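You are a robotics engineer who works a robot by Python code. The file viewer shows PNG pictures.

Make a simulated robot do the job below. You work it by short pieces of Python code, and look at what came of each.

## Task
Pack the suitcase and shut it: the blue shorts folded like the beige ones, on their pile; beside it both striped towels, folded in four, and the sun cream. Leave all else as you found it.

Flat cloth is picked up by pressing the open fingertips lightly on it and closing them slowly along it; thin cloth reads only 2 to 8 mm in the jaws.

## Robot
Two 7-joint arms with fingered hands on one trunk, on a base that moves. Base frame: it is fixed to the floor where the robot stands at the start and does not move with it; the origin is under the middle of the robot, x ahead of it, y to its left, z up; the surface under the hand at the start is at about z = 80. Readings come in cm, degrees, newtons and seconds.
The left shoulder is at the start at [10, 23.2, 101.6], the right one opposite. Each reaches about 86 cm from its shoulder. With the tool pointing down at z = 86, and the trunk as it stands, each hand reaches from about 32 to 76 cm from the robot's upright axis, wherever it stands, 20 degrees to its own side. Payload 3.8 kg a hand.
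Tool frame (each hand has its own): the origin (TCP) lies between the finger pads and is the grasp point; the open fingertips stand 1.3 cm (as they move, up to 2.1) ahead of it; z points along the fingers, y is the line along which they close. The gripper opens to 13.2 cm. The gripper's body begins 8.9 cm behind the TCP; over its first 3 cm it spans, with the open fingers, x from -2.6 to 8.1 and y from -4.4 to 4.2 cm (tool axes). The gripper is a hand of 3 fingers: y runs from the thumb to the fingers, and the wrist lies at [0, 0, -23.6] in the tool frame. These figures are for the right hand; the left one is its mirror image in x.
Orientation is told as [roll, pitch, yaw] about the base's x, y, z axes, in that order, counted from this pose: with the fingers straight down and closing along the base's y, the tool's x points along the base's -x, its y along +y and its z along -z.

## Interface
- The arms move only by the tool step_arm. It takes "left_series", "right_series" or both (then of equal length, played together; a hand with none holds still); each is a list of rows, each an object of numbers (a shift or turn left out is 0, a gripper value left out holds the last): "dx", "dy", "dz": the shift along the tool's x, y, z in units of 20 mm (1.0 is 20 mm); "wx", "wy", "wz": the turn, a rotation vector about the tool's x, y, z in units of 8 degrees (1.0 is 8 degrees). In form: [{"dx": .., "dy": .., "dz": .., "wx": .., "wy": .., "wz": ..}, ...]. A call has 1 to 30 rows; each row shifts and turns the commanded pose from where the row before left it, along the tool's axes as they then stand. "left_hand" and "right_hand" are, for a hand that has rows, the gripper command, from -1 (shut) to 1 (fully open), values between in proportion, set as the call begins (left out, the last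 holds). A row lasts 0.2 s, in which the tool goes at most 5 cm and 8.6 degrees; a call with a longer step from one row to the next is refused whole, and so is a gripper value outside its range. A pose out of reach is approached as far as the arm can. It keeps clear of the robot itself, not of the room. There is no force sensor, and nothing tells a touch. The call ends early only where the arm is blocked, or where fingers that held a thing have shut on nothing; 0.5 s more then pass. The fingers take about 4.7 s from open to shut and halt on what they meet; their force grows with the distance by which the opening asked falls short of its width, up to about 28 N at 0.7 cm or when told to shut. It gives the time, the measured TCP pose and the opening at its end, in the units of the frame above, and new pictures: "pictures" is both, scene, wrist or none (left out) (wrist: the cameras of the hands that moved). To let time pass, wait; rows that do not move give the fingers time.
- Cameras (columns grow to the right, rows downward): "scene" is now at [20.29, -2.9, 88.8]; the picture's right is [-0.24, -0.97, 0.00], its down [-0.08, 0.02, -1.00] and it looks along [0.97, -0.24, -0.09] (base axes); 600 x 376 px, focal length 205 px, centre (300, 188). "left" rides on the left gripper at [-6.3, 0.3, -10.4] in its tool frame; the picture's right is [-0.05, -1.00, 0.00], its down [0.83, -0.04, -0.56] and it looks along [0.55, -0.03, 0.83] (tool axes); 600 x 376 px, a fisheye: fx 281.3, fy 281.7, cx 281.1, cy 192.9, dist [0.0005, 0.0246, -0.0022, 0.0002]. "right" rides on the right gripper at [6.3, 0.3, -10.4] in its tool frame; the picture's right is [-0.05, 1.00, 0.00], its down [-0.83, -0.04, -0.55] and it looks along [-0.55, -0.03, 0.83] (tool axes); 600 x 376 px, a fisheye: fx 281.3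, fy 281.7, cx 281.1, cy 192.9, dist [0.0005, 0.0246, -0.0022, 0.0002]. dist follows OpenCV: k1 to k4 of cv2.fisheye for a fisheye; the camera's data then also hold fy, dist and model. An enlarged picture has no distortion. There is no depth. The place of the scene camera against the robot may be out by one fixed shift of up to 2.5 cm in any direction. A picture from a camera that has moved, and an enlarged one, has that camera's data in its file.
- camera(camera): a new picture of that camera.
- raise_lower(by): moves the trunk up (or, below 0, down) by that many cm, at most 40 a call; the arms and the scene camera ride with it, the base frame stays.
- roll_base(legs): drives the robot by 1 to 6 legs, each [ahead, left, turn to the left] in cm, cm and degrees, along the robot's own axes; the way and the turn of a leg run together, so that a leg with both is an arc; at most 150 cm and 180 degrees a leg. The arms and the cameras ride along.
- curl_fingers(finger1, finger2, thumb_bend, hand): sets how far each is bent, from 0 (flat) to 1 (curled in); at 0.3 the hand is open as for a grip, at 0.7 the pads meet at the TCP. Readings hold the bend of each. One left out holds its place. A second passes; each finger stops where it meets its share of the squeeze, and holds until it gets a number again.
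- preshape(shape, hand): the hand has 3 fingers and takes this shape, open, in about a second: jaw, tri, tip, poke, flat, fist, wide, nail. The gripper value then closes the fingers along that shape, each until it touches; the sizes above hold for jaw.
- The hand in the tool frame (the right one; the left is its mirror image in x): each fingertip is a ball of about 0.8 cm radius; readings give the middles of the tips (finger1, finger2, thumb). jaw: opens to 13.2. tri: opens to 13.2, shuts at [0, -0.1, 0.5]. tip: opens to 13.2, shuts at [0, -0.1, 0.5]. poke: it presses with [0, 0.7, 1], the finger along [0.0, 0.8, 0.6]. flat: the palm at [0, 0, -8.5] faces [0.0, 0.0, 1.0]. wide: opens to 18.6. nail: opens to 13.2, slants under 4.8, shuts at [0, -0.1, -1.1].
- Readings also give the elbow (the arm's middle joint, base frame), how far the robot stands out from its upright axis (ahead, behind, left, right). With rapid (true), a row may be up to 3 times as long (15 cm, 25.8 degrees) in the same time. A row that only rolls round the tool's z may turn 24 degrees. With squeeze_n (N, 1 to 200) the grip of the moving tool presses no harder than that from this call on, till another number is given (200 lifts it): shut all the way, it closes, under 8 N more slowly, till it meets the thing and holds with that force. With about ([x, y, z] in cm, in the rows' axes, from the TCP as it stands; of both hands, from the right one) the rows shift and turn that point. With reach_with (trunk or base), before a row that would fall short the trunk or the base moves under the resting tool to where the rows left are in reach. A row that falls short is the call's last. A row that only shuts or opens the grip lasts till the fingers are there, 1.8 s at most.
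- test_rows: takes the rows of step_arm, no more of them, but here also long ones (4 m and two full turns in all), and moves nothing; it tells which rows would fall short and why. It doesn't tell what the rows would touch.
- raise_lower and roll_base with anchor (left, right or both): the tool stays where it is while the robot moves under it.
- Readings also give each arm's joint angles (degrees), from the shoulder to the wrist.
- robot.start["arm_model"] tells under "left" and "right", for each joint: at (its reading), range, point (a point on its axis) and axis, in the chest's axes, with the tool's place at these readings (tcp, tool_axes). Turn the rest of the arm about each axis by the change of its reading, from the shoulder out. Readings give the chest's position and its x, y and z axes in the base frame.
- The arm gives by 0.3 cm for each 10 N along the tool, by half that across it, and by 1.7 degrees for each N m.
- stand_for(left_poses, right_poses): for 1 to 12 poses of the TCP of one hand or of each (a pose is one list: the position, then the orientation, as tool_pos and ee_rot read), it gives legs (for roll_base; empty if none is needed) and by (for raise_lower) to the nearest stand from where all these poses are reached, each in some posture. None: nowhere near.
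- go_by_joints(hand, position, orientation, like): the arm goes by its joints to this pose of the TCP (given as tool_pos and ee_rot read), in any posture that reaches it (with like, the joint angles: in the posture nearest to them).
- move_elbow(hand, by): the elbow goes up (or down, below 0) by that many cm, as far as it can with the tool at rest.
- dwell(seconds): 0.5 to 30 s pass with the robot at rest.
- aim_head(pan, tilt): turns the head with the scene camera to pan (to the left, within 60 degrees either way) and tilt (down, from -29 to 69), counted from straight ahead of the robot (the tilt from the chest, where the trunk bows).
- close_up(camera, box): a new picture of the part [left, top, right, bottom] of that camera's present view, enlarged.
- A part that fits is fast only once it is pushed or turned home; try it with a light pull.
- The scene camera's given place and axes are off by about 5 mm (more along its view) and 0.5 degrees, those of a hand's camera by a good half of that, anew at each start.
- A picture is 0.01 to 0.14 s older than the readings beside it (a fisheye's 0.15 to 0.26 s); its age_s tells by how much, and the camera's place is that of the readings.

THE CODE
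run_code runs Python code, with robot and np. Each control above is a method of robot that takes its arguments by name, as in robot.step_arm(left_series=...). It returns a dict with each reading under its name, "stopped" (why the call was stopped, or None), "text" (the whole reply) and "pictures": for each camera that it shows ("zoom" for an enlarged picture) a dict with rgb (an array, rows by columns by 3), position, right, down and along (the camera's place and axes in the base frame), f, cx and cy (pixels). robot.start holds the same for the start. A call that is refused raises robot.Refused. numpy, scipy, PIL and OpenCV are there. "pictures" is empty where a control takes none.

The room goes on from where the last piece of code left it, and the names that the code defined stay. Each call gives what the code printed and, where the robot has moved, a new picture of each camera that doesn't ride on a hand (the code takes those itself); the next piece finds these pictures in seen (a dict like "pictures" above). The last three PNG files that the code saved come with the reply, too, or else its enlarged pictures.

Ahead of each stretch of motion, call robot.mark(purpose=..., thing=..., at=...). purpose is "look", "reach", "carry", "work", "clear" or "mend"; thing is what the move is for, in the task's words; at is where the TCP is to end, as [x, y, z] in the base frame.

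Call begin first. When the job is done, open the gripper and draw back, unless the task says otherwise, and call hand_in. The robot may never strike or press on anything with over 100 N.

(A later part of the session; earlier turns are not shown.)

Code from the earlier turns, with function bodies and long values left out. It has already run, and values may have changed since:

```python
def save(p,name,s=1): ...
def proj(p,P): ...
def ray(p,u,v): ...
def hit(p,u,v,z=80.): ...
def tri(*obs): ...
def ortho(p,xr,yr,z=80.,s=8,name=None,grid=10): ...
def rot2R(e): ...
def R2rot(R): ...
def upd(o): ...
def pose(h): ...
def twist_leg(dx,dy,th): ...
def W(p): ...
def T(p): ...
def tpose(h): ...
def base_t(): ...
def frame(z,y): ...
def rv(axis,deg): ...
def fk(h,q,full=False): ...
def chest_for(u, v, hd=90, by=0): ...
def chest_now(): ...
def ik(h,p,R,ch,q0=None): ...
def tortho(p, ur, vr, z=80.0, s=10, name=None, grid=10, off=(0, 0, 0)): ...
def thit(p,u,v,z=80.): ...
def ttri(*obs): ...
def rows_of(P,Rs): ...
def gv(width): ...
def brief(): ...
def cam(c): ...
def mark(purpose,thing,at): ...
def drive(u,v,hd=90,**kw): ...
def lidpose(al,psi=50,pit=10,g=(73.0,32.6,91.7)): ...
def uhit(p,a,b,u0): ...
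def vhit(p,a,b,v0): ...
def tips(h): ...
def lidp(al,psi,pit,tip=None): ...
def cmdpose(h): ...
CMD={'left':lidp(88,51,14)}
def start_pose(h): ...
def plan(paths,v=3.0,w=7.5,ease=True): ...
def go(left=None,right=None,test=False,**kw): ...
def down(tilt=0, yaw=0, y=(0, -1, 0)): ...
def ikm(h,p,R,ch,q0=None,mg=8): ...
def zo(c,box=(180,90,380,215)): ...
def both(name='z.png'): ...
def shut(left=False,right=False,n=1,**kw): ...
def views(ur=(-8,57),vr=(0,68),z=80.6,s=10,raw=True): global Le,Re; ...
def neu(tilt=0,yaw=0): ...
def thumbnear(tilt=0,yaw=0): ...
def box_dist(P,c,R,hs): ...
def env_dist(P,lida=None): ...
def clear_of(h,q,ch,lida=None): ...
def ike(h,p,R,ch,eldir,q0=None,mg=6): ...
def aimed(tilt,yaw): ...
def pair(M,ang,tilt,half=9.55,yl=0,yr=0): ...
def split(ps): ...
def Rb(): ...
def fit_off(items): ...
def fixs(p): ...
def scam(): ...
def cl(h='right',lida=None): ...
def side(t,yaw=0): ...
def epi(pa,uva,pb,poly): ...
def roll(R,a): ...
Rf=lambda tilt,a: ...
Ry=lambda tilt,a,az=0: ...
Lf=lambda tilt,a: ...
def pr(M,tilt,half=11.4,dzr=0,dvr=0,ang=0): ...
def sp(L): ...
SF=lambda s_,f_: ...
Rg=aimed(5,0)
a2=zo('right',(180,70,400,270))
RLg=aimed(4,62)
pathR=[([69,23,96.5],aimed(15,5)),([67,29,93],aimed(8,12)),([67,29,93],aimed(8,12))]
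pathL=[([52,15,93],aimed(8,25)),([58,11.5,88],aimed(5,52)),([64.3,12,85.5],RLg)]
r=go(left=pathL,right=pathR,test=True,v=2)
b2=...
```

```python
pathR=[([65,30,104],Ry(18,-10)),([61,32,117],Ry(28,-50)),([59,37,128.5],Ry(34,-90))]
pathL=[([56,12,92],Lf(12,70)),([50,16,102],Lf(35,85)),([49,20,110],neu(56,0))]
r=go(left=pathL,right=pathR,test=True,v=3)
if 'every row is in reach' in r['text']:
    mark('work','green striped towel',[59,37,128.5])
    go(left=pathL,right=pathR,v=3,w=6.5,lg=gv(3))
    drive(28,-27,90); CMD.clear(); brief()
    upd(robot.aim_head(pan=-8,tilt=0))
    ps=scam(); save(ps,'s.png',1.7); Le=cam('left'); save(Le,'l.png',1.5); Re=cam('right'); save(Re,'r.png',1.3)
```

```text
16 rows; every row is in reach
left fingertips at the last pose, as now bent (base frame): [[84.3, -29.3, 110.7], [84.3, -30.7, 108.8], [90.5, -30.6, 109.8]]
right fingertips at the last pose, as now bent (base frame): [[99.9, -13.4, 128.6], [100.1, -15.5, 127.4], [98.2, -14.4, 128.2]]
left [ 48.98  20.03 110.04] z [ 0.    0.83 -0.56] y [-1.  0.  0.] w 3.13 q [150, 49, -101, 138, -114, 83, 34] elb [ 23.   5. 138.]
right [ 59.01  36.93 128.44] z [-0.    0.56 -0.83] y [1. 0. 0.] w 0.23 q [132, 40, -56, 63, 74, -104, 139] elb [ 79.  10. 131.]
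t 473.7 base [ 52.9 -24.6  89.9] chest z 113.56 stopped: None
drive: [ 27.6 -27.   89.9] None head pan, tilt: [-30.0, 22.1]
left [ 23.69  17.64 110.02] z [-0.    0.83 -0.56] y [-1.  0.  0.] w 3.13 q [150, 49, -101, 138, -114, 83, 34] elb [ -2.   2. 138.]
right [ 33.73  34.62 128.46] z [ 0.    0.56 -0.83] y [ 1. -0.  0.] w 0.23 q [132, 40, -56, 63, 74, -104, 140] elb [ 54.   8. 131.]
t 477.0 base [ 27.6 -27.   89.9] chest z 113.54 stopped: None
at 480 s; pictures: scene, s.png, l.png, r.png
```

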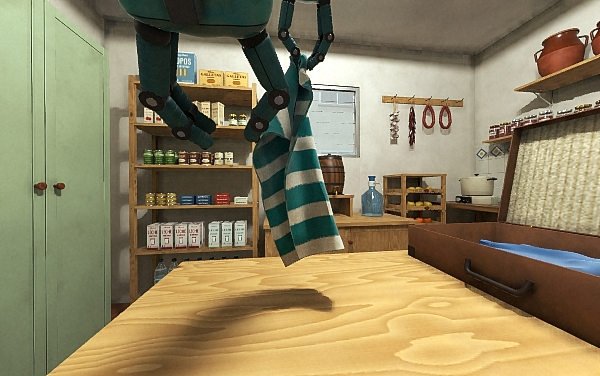

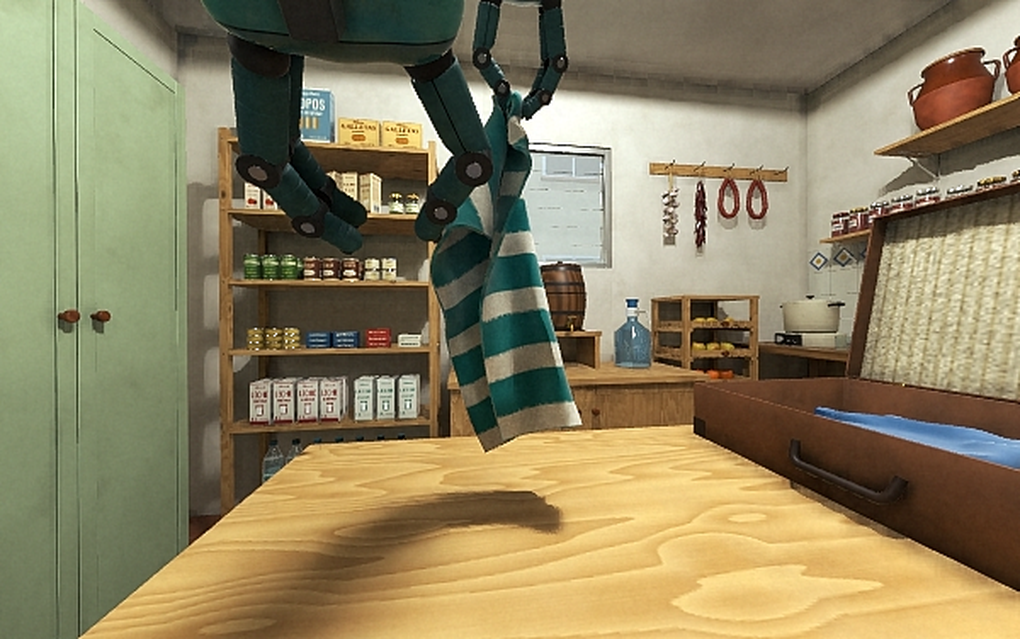

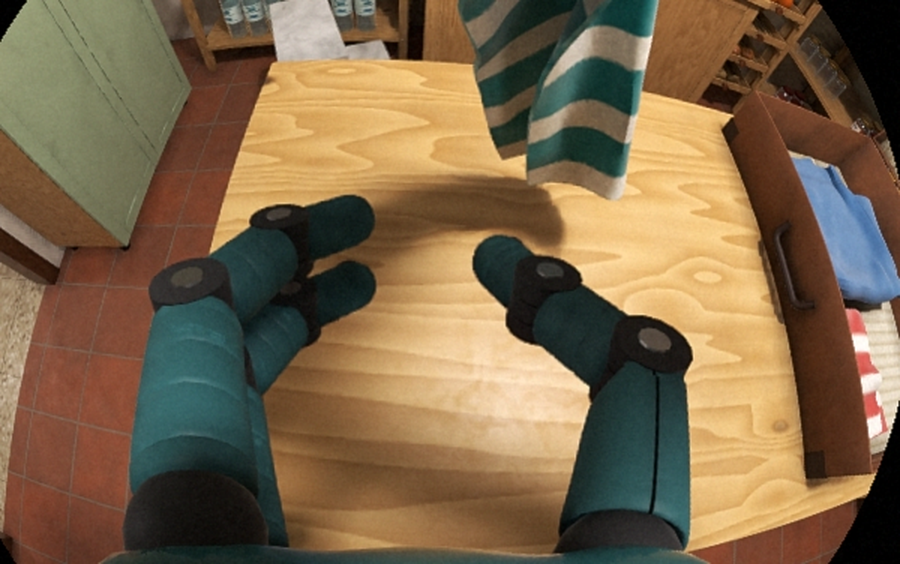

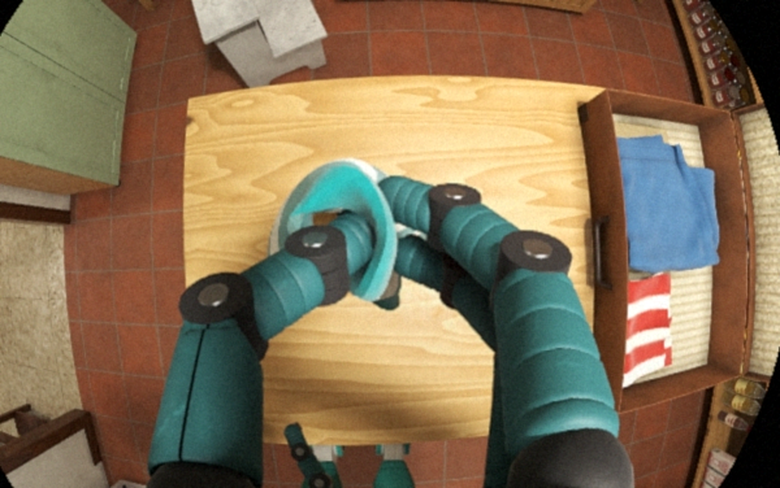

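```python
b=fixs(zo('scene',(235,45,335,175))); save(b,'z.png',2.0)
a=zo('left',(280,0,450,120)); save(a,'l.png',1.3)
c=zo('right',(190,110,340,250)); save(c,'r.png',1.2)
```

```text
at 482 s; pictures: z.png, l.png, r.png
```

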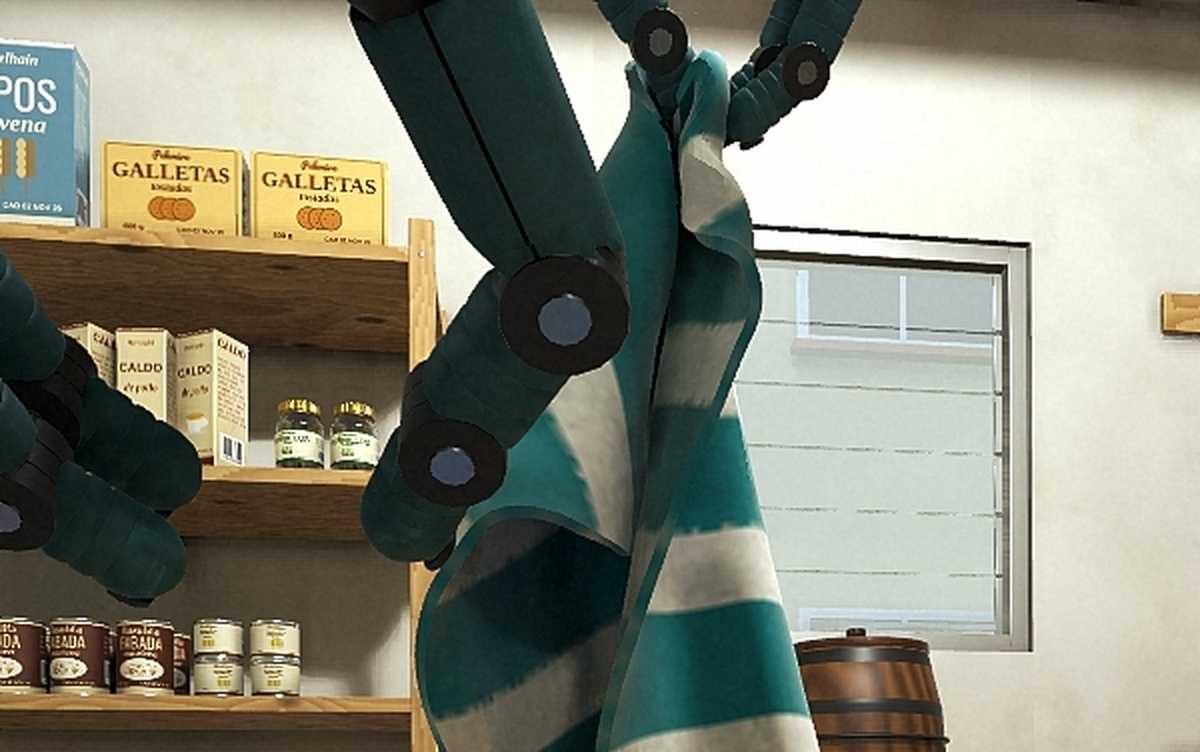

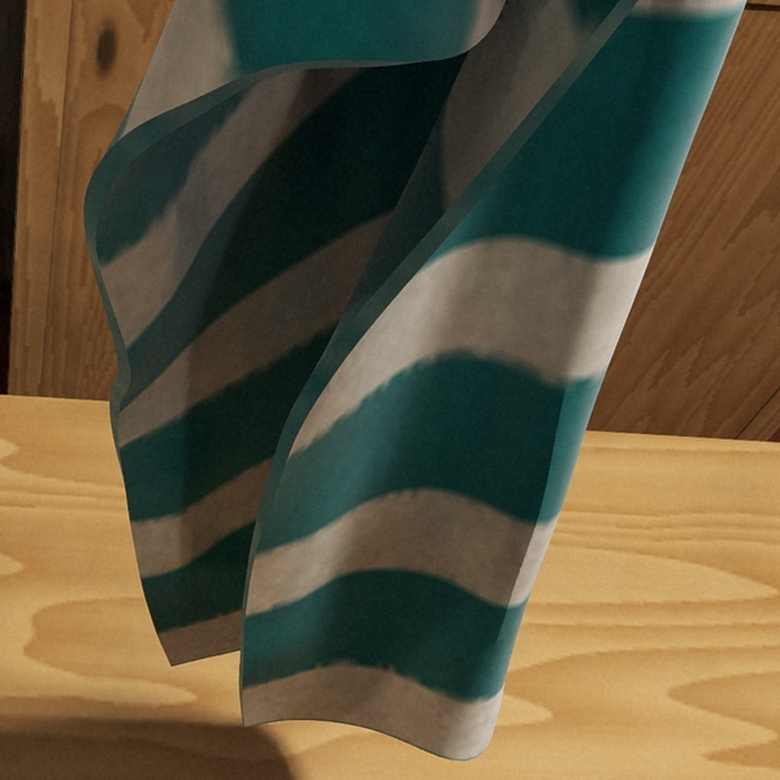

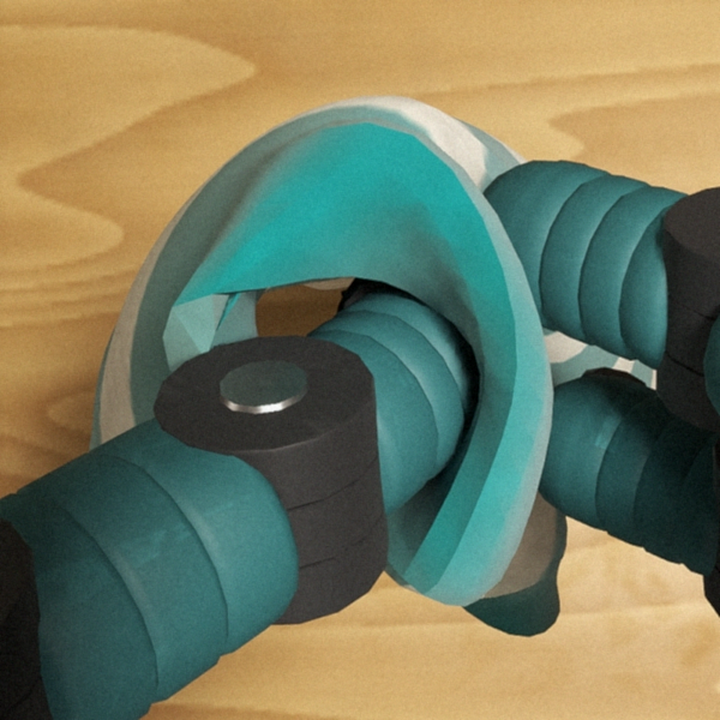

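```python
Rt=rv([0,1,0],42)@Ry(26,-90); print(Rt.round(2))
r=go(right=[([32,33,128.5],Rt)],test=True,v=2)
if 'every row is in reach' in r['text']:
    mark('work','green striped towel',[32,33,128.5])
    go(right=[([32,33,128.5],Rt)],left=[([20,19,108],neu(56,-5))],v=2,w=6)
    robot.dwell(seconds=0.6)
    b=fixs(zo('scene',(225,35,345,235))); save(b,'z.png',2.0)
    Le=cam('left'); save(Le,'l.png',1.5); Re=cam('right'); save(Re,'r.png',1.3)
```

```text
[[ 0.29  0.74 -0.6 ]
 [ 0.9   0.    0.44]
 [ 0.33 -0.67 -0.67]]
7 rows; every row is in reach
right fingertips at the last pose, as now bent (base frame): [[72.2, -15.0, 127.8], [71.8, -17.3, 126.9], [70.9, -16.1, 128.6]]
left [ 19.96  19.04 108.  ] z [ 0.07  0.83 -0.56] y [-1.    0.09  0.  ] w 3.13 q [146, 59, -105, 143, -125, 78, 29] elb [ -8.   2. 135.]
right [ 32.06  32.91 128.53] z [-0.6   0.44 -0.67] y [ 0.74 -0.   -0.67] w 0.23 q [114, 50, -35, 76, 91, -86, 156] elb [ 62.   9. 123.]
t 484.6 base [ 27.6 -27.   89.9] chest z 113.48 stopped: None
at 487 s; pictures: scene, z.png, l.png, r.png
```

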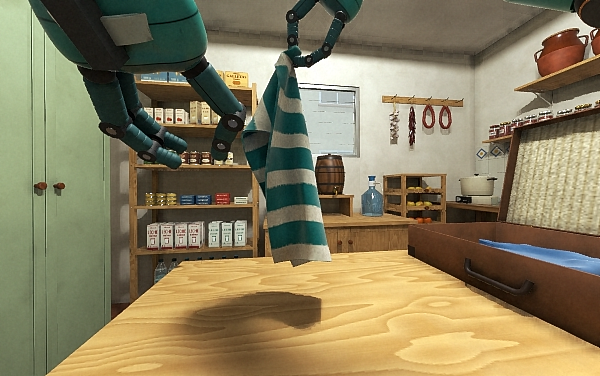

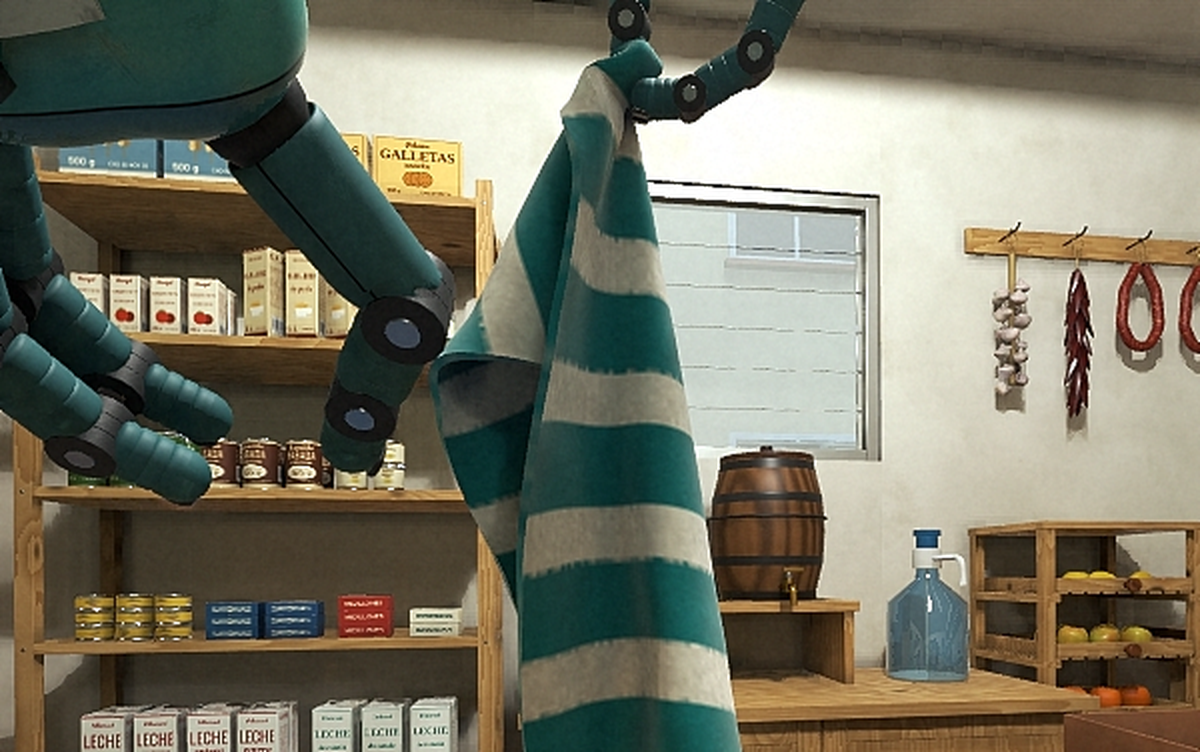

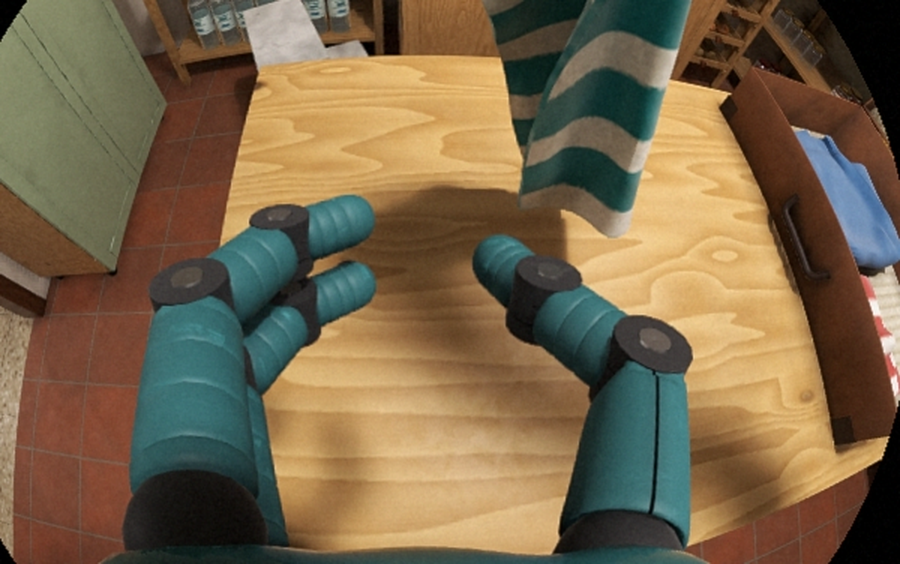

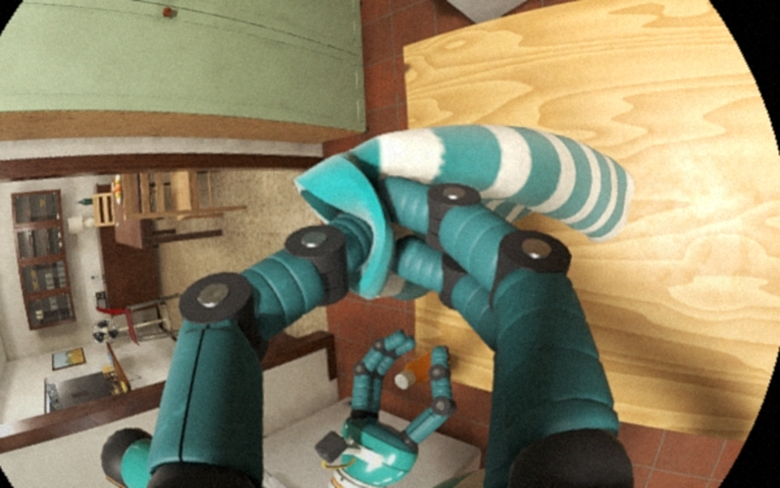

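```python
pathR=[([34,34,128.5],Ry(30,-40)),([35,35,128.5],Ry(42,25)),([35,36,128],Ry(62,85))]
r=go(right=pathR,test=True,v=2)
if 'every row is in reach' in r['text']:
    mark('work','green striped towel',[35,36,128])
    go(right=pathR,v=2,w=8)
    robot.dwell(seconds=0.6)
    b=fixs(zo('scene',(225,35,375,285))); save(b,'z.png',2.0)
    Le=cam('left'); save(Le,'l.png',1.5); Re=cam('right'); save(Re,'r.png',1.3)
```

```text
29 rows; every row is in reach
right fingertips at the last pose, as now bent (base frame): [[73.6, -13.5, 126.7], [73.4, -12.5, 129.0], [75.0, -13.4, 127.8]]
left [ 19.98  19.05 108.  ] z [ 0.07  0.83 -0.56] y [-1.    0.09  0.  ] w 3.13 q [146, 59, -105, 143, -125, 78, 29] elb [ -8.   2. 135.]
right [ 35.    35.93 128.05] z [ 0.    0.88 -0.47] y [-1.    0.04  0.08] w 0.2 q [131, 55, -70, 96, 60, -84, -14] elb [ 62.   6. 130.]
t 495.8 base [ 27.6 -27.   89.9] chest z 113.5 stopped: None
at 497 s; pictures: scene, z.png, l.png, r.png
```

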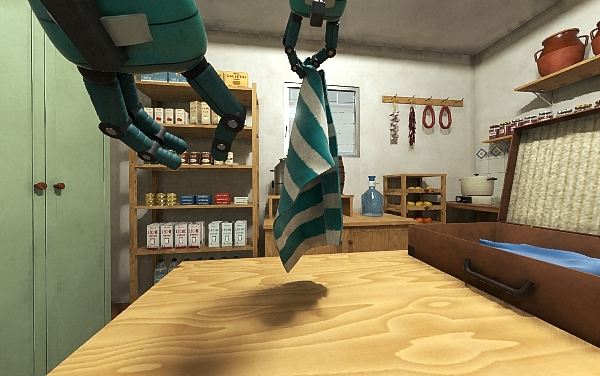

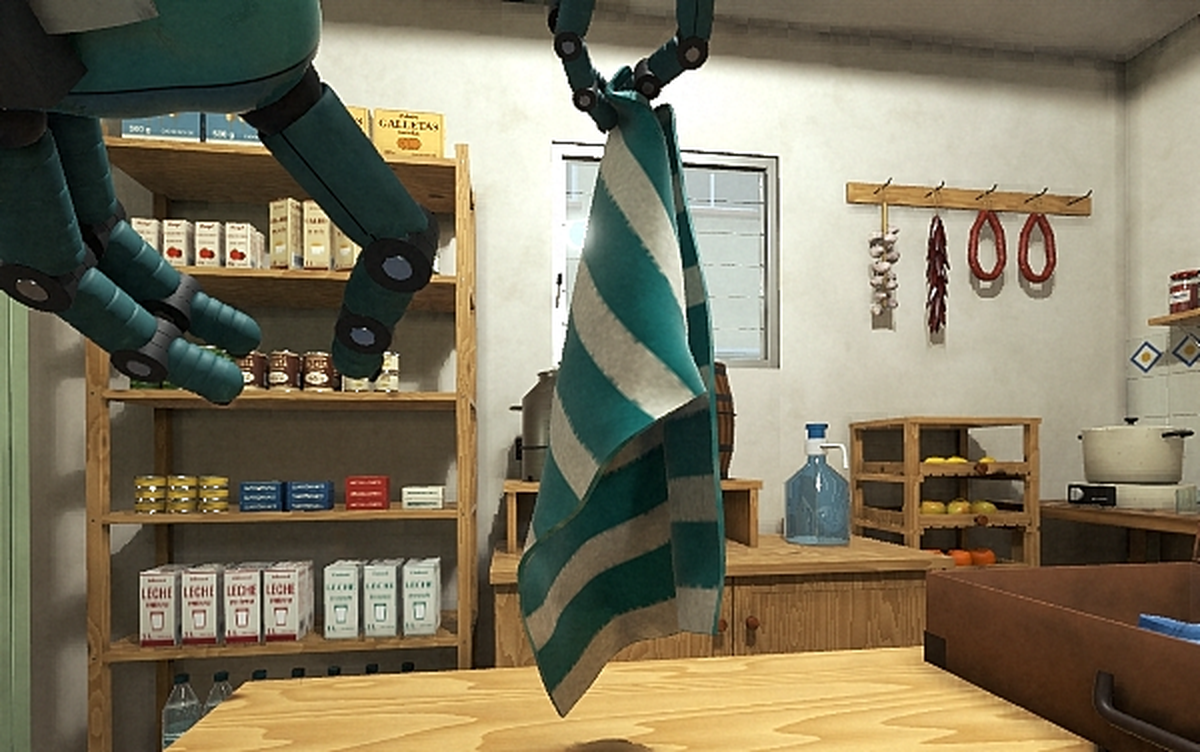

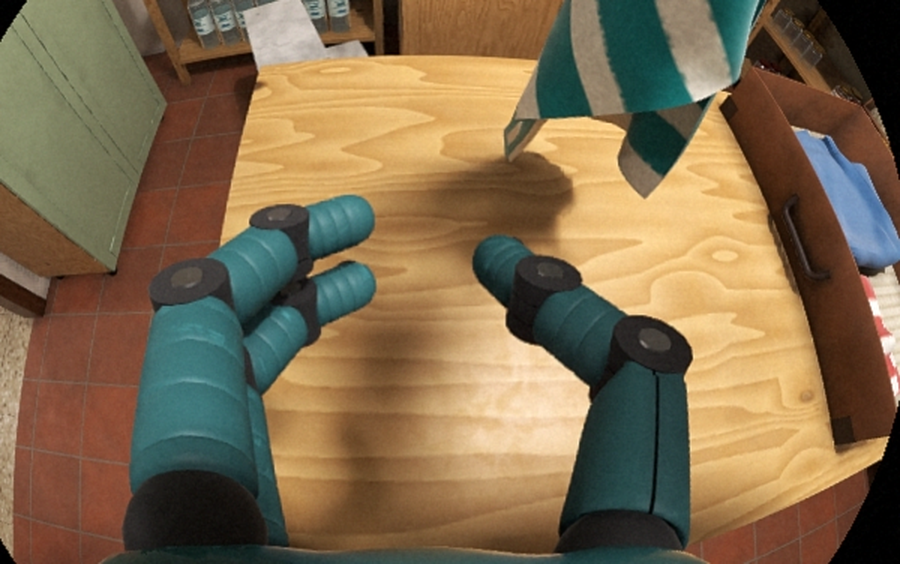

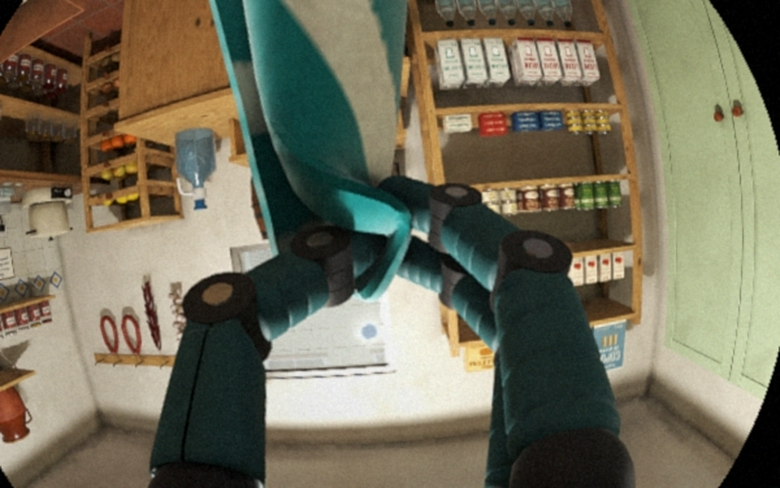

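```python
print('WA',ttri((b,563/2,716/2),(Le,510/1.5,162/1.5)))
print('WB',ttri((b,715/2,634/2),(Le,645/1.5,197/1.5)))
print('bend',ttri((b,680/2,630/2),(Le,619/1.5,165/1.5)))
print('arch',ttri((b,655/2,420/2),(Le,692/1.5,103/1.5)), ttri((b,583/2,498/2),(Le,587/1.5,117/1.5)))
a=zo('left',(320,0,520,150)); save(a,'l.png',1.3)
```

```text
WA (array([31.58, 42.59, 83.95]), [0.49, 0.49])
WB (array([40.21, 32.17, 92.9 ]), [0.36, 0.36])
bend (array([39.09, 36.06, 92.18]), [0.45, 0.45])
arch (array([ 35.56,  29.6 , 106.13]), [0.18, 0.18]) (array([ 31.59,  32.47, 101.37]), [0.04, 0.04])
at 497 s; pictures: l.png
```

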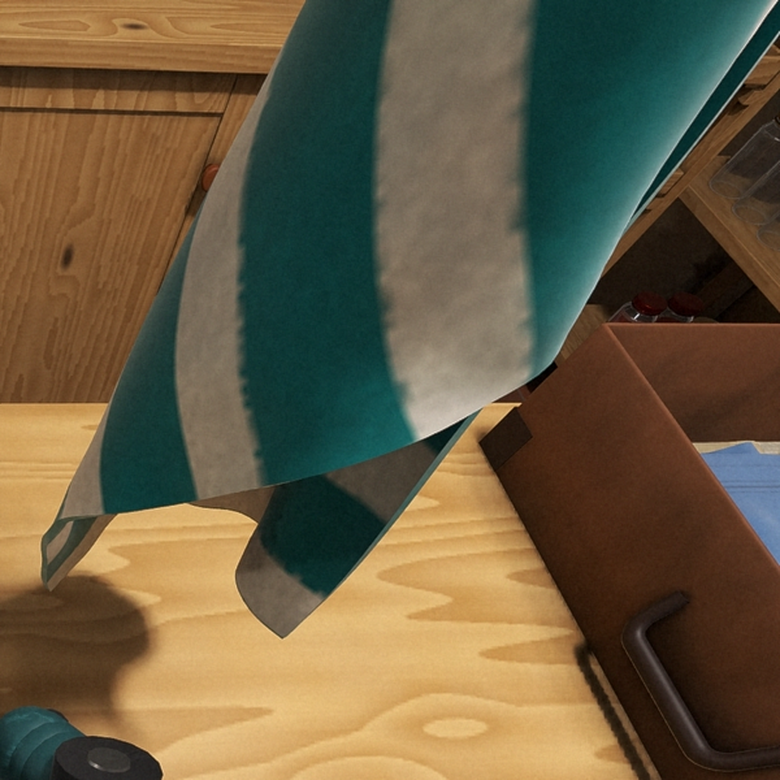

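```python
pathR=[([29,21,127],Ry(50,90)),([25,13,124.5],Ry(42,95)),([29,22,121],Ry(42,95)),([35,34,113],Ry(45,90)),([42,46,102],Ry(52,80)),([47,55,91],Ry(58,70))]
pathL=[([8,19,107],Lf(45,70)),([4,20,105],Lf(35,45)),([4,20,104],Lf(28,25)),([5,21,102],Lf(22,10)),([8,21,101],aimed(18,0)),([13,21,100],aimed(15,0))]
r=go(left=pathL,right=pathR,test=True,v=3)
if 'every row is in reach' in r['text']:
    mark('work','green striped towel',[47,55,91])
    go(left=pathL,right=pathR,v=[3,2.5,2.5,2.5,2.5,2.5])
    upd(robot.aim_head(pan=-4,tilt=22))
    ps=scam(); save(ps,'s.png',1.7); tortho(ps,(5,62),(5,62),z=80.5,s=13,name='o.png',grid=5)
    Re=cam('right'); save(Re,'r.png',1.3)
```

```text
30 rows; left hand would fall short: row 4 (row 4: joint 4, 6 at its end (1 is at the shoulder); short by 2.2 cm and 4.0 degrees; another posture of the arm reaches the last pose; with reach_with the robot looks for a place from which the rows are in reach)
left fingertips at the last pose, as now bent (base frame): [[52.9, -24.5, 100.1], [50.5, -24.4, 100.1], [51.3, -28.9, 99.0]]
right fingertips at the last pose, as now bent (base frame): [[86.7, 4.6, 90.1], [87.3, 5.7, 92.2], [88.3, 4.5, 90.9]]
at 497 s; pictures: scene
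```

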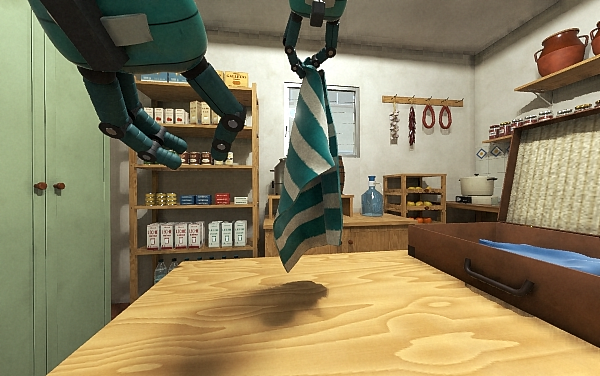

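```python
pathL=[([10,25,107],Lf(38,72)),([6,27,105],Lf(26,48)),([6,26,104],Lf(22,25)),([7,25,102],Lf(20,10)),([10,23,101],aimed(17,0)),([15,21,100],aimed(15,0))]
r=go(left=pathL,right=pathR,test=True,v=3)
if 'every row is in reach' in r['text']:
    mark('work','green striped towel',[47,55,91])
    go(left=pathL,right=pathR,v=[3,2.5,2.5,2.5,2.5,2.5])
    upd(robot.aim_head(pan=-4,tilt=22))
    ps=scam(); save(ps,'s.png',1.7); tortho(ps,(5,62),(5,62),z=80.5,s=13,name='o.png',grid=5)
    Re=cam('right'); save(Re,'r.png',1.3)
```

```text
30 rows; every row is in reach
left fingertips at the last pose, as now bent (base frame): [[54.9, -24.6, 100.1], [52.5, -24.5, 100.1], [53.3, -29.1, 99.0]]
right fingertips at the last pose, as now bent (base frame): [[86.8, 4.6, 90.1], [87.3, 5.7, 92.2], [88.3, 4.5, 90.9]]
left [ 15.03  21.   100.03] z [-0.    0.26 -0.96] y [0.   0.96 0.26] w 3.13 q [141, 62, -112, 116, -79, 63, -104] elb [-10.   2. 133.]
right [46.93 54.98 90.97] z [-0.    0.85 -0.53] y [-0.94  0.18  0.29] w 0.2 q [95, 44, -82, 60, 37, -37, 0] elb [ 62.  10. 111.]
t 505.7 base [ 27.6 -27.   89.9] chest z 113.5 stopped: None
at 507 s; pictures: scene, s.png, o.png, r.png
```

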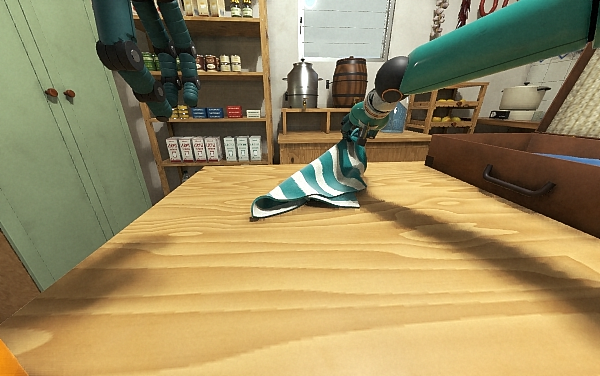

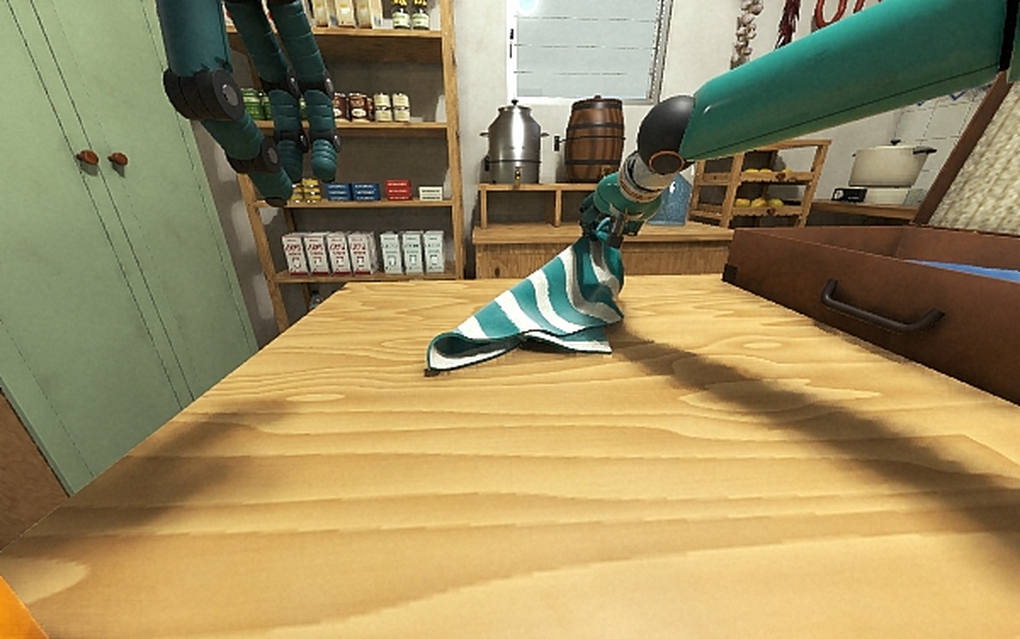

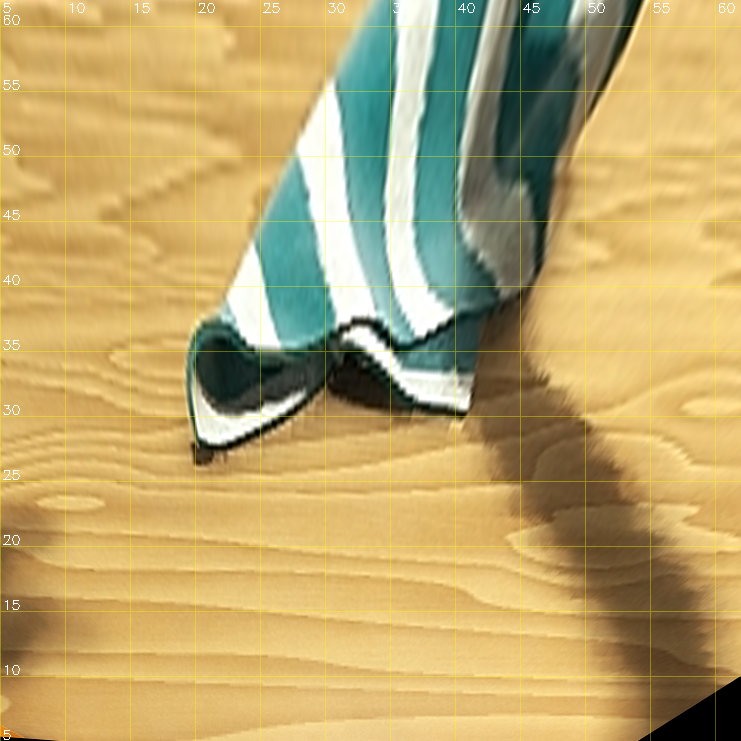

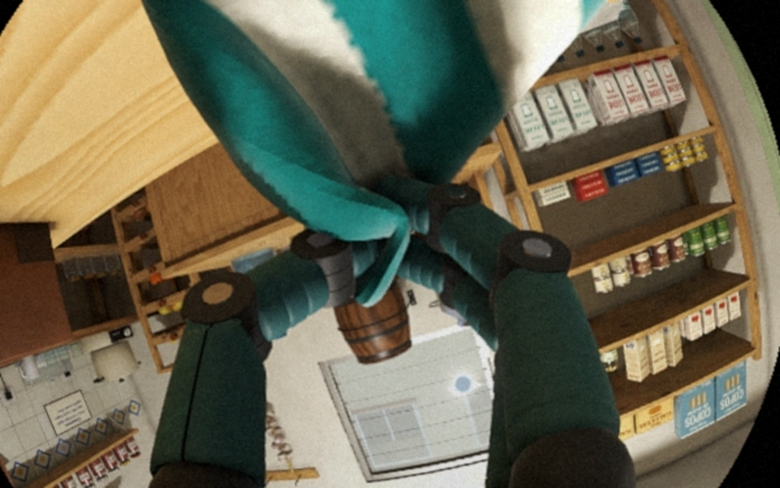

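```python
mark('clear','green striped towel',[47,52,92])
go(right=[([48,55.5,87.5],Ry(55,70))],v=1.5,quiet=True)
go(right=[([48,55,88],Ry(55,70))],rg=gv(4.5),v=0.08,quiet=True)
mark('reach','green striped towel',[39,32.3,81.3])
pathR=[([48,50,94],Ry(48,65)),([44,40,95],Ry(25,30)),([40,32,89],aimed(6,0))]
pathL=[([17,23,98],aimed(14,4)),([19,25,95],aimed(13,10)),([21.5,27,89],aimed(12,15))]
r=go(left=pathL,right=pathR,test=True,v=3)
go(left=pathL,right=pathR,v=[2,3,3])
views((10,52),(18,60),z=80.6,s=15,raw=False); b=fixs(zo('scene',(230,150,390,240))); save(b,'s.png',1.8); save(Le,'l.png',1.5)
```

```text
14 rows; every row is in reach
left fingertips at the last pose, as now bent (base frame): [[61.2, -18.9, 89.0], [58.9, -19.4, 89.0], [60.8, -23.7, 88.1]]
right fingertips at the last pose, as now bent (base frame): [[78.3, -14.9, 88.9], [80.7, -15.1, 88.9], [79.0, -21.1, 88.3]]
left [21.46 27.05 89.12] z [-0.06  0.2  -0.98] y [-0.25  0.94  0.21] w 3.13 q [128, 41, -114, 94, -80, 58, -90] elb [ -0.  10. 126.]
right [40.01 31.99 89.06] z [ 0.    0.1  -0.99] y [-0.    0.99  0.1 ] w 4.57 q [100, 47, -74, 80, 85, -84, 55] elb [ 62.  10. 114.]
t 514.9 base [ 27.6 -27.   89.9] chest z 113.47 stopped: None
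at 515 s; pictures: scene, o.png, s.png, l.png
```

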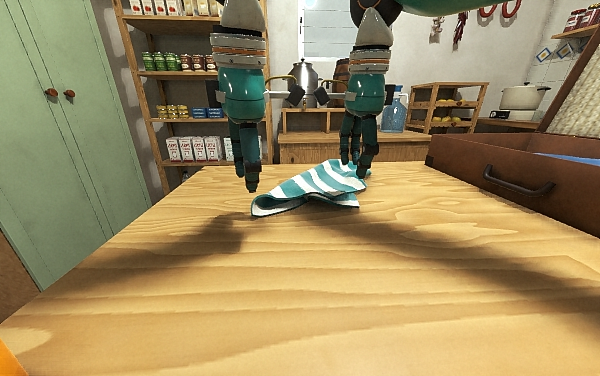

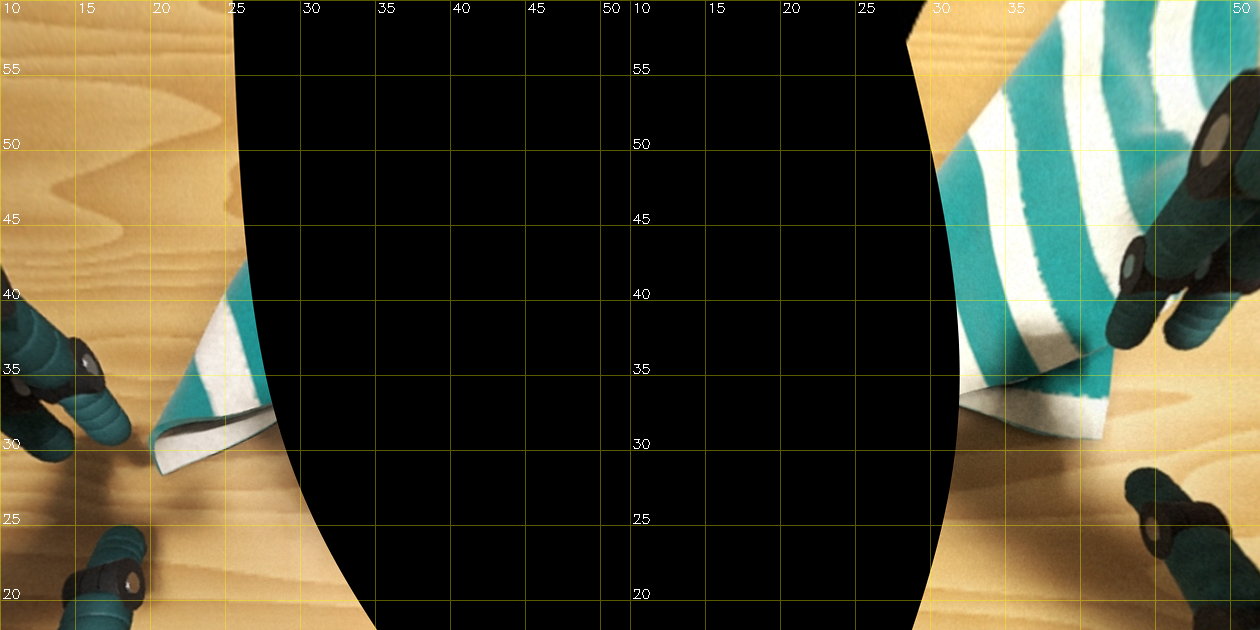

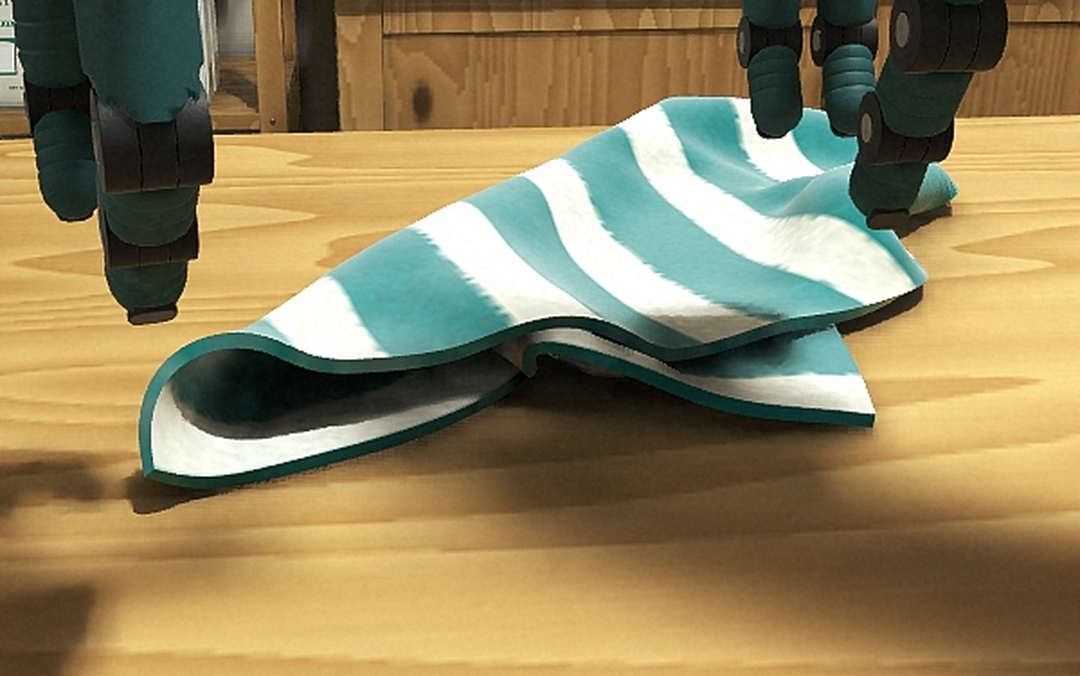

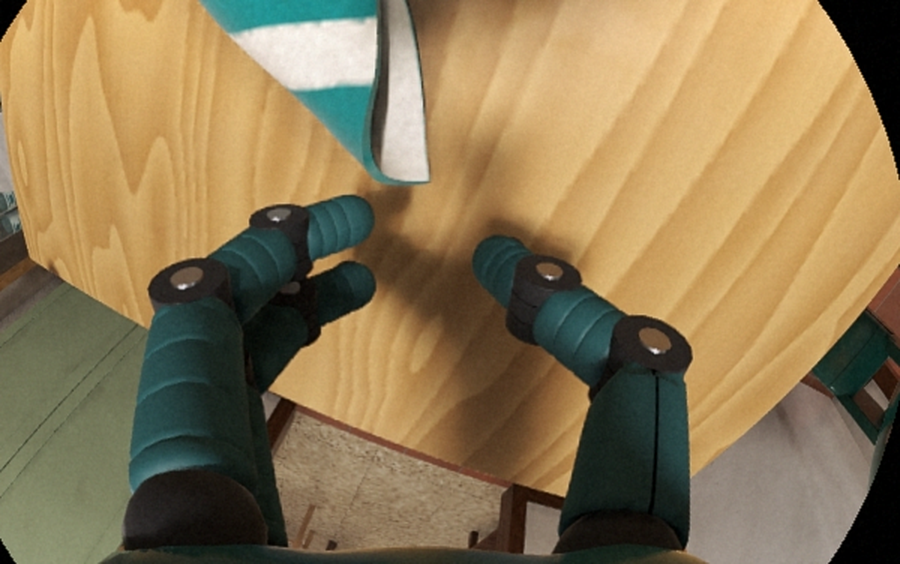

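```python
Rg=aimed(4,0)
go(right=[([39.6,32.2,84.5],Rg),([39.6,32.2,81.3],Rg)],v=[2,1.2],rg=gv(3.2))
o=shut(right=True); brief()
mark('work','green striped towel',[43,30,86.5])
go(right=[([39.8,32,84],Rg),([43,30.5,87],aimed(12,0))],v=1.4)
a2=zo('right',(180,70,400,270)); save(a2,'z.png',1.0)
b=fixs(zo('scene',(230,150,390,240))); save(b,'s.png',1.8)
Le=cam('left'); tortho(Le,(14,32),(22,40),z=80.8,s=40,name='o.png',grid=2)
```

```text
left [21.4  26.95 89.04] z [-0.06  0.2  -0.98] y [-0.25  0.94  0.21] w 3.13 q [128, 41, -114, 94, -80, 58, -90] elb [ -0.  10. 126.]
right [39.57 32.19 81.71] z [-0.    0.07 -1.  ] y [-0.    1.    0.07] w 3.19 q [94, 42, -75, 73, 82, -79, 52] elb [ 61.  10. 110.]
t 516.4 base [ 27.6 -27.   89.9] chest z 113.49 stopped: None
left [21.4  26.98 89.03] z [-0.06  0.2  -0.98] y [-0.25  0.94  0.21] w 3.13 q [128, 41, -114, 94, -80, 58, -90] elb [ -0.  10. 126.]
right [39.49 32.39 81.77] z [-0.    0.08 -1.  ] y [-0.    1.    0.08] w 0.0 q [94, 42, -75, 73, 82, -79, 52] elb [ 61.  10. 110.]
t 518.6 base [ 27.6 -27.   89.9] chest z 113.47 stopped: None
left [21.41 27.03 89.04] z [-0.06  0.2  -0.98] y [-0.25  0.94  0.21] w 3.13 q [128, 41, -114, 94, -80, 58, -91] elb [ -0.  10. 126.]
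right [42.94 30.51 87.1 ] z [-0.    0.21 -0.98] y [-0.    0.98  0.21] w 0.0 q [95, 54, -74, 93, 78, -78, 60] elb [ 67.   8. 113.]
t 520.6 base [ 27.6 -27.   89.9] chest z 113.55 stopped: None
at 521 s; pictures: scene, z.png, s.png, o.png
```

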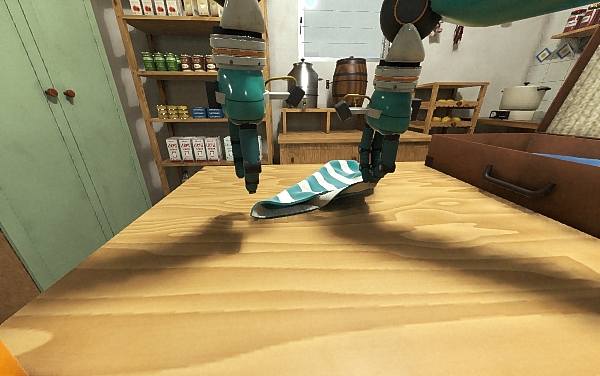

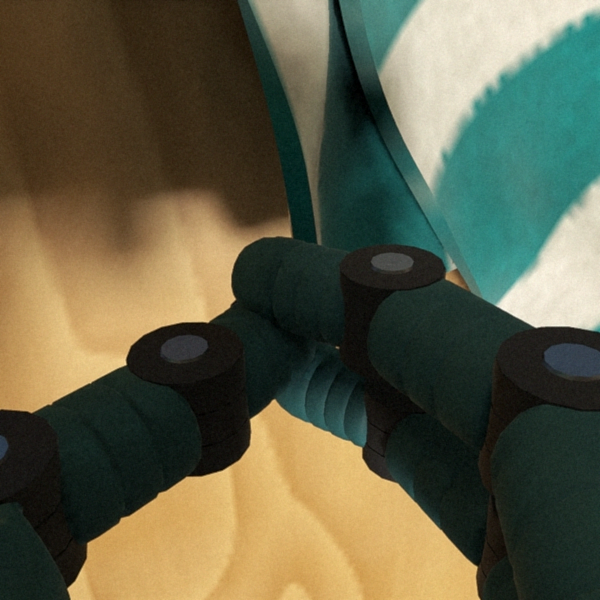

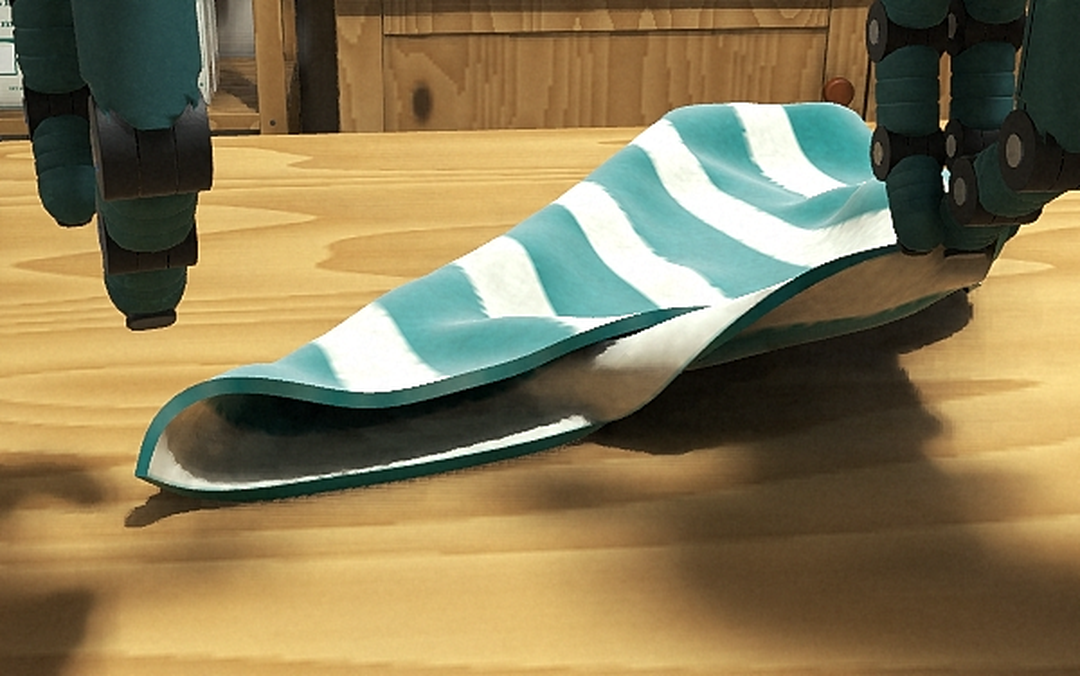

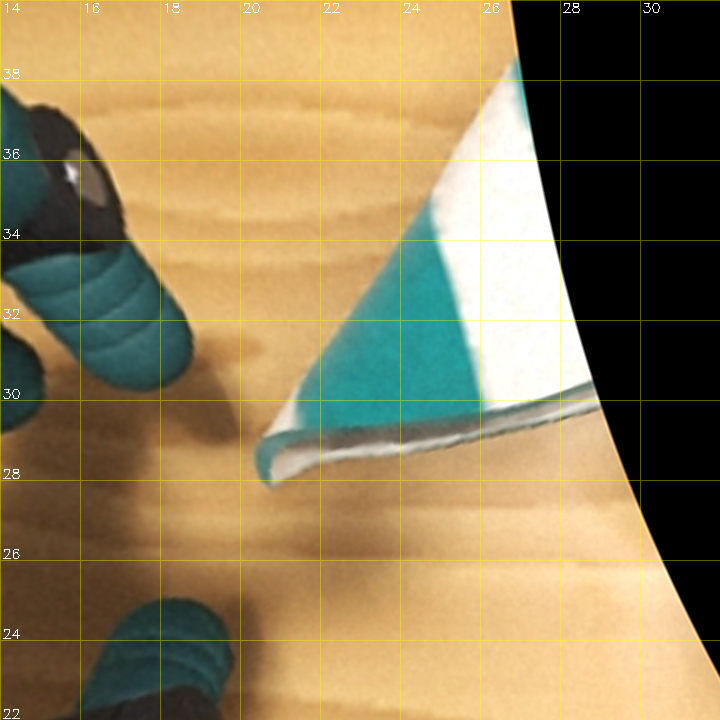

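```python
mark('mend','green striped towel',[44,30,81.3])
go(right=[([44.3,28,85],aimed(8,0)),([44.5,27.3,82.6],aimed(5,0))],v=1.3,quiet=True)
go(right=[([44.4,28.5,85],aimed(4,0))],left=[([22.3,28.5,86],aimed(5,20))],rg=gv(4.5),lg=gv(4.0),v=0.6)
views((14,52),(20,44),z=80.7,s=17,raw=False); b=fixs(zo('scene',(230,150,410,250))); save(b,'s.png',1.8); both()
```

```text
left [22.27 28.52 86.06] z [-0.03  0.08 -1.  ] y [-0.34  0.94  0.09] w 4.12 q [121, 36, -111, 81, -72, 61, -97] elb [  1.  11. 123.]
right [44.35 28.48 85.03] z [-0.    0.07 -1.  ] y [-0.01  1.    0.07] w 4.55 q [94, 54, -75, 89, 84, -80, 56] elb [ 67.   8. 113.]
t 524.0 base [ 27.6 -27.   89.9] chest z 113.64 stopped: None
at 524 s; pictures: scene, o.png, s.png, z.png
```

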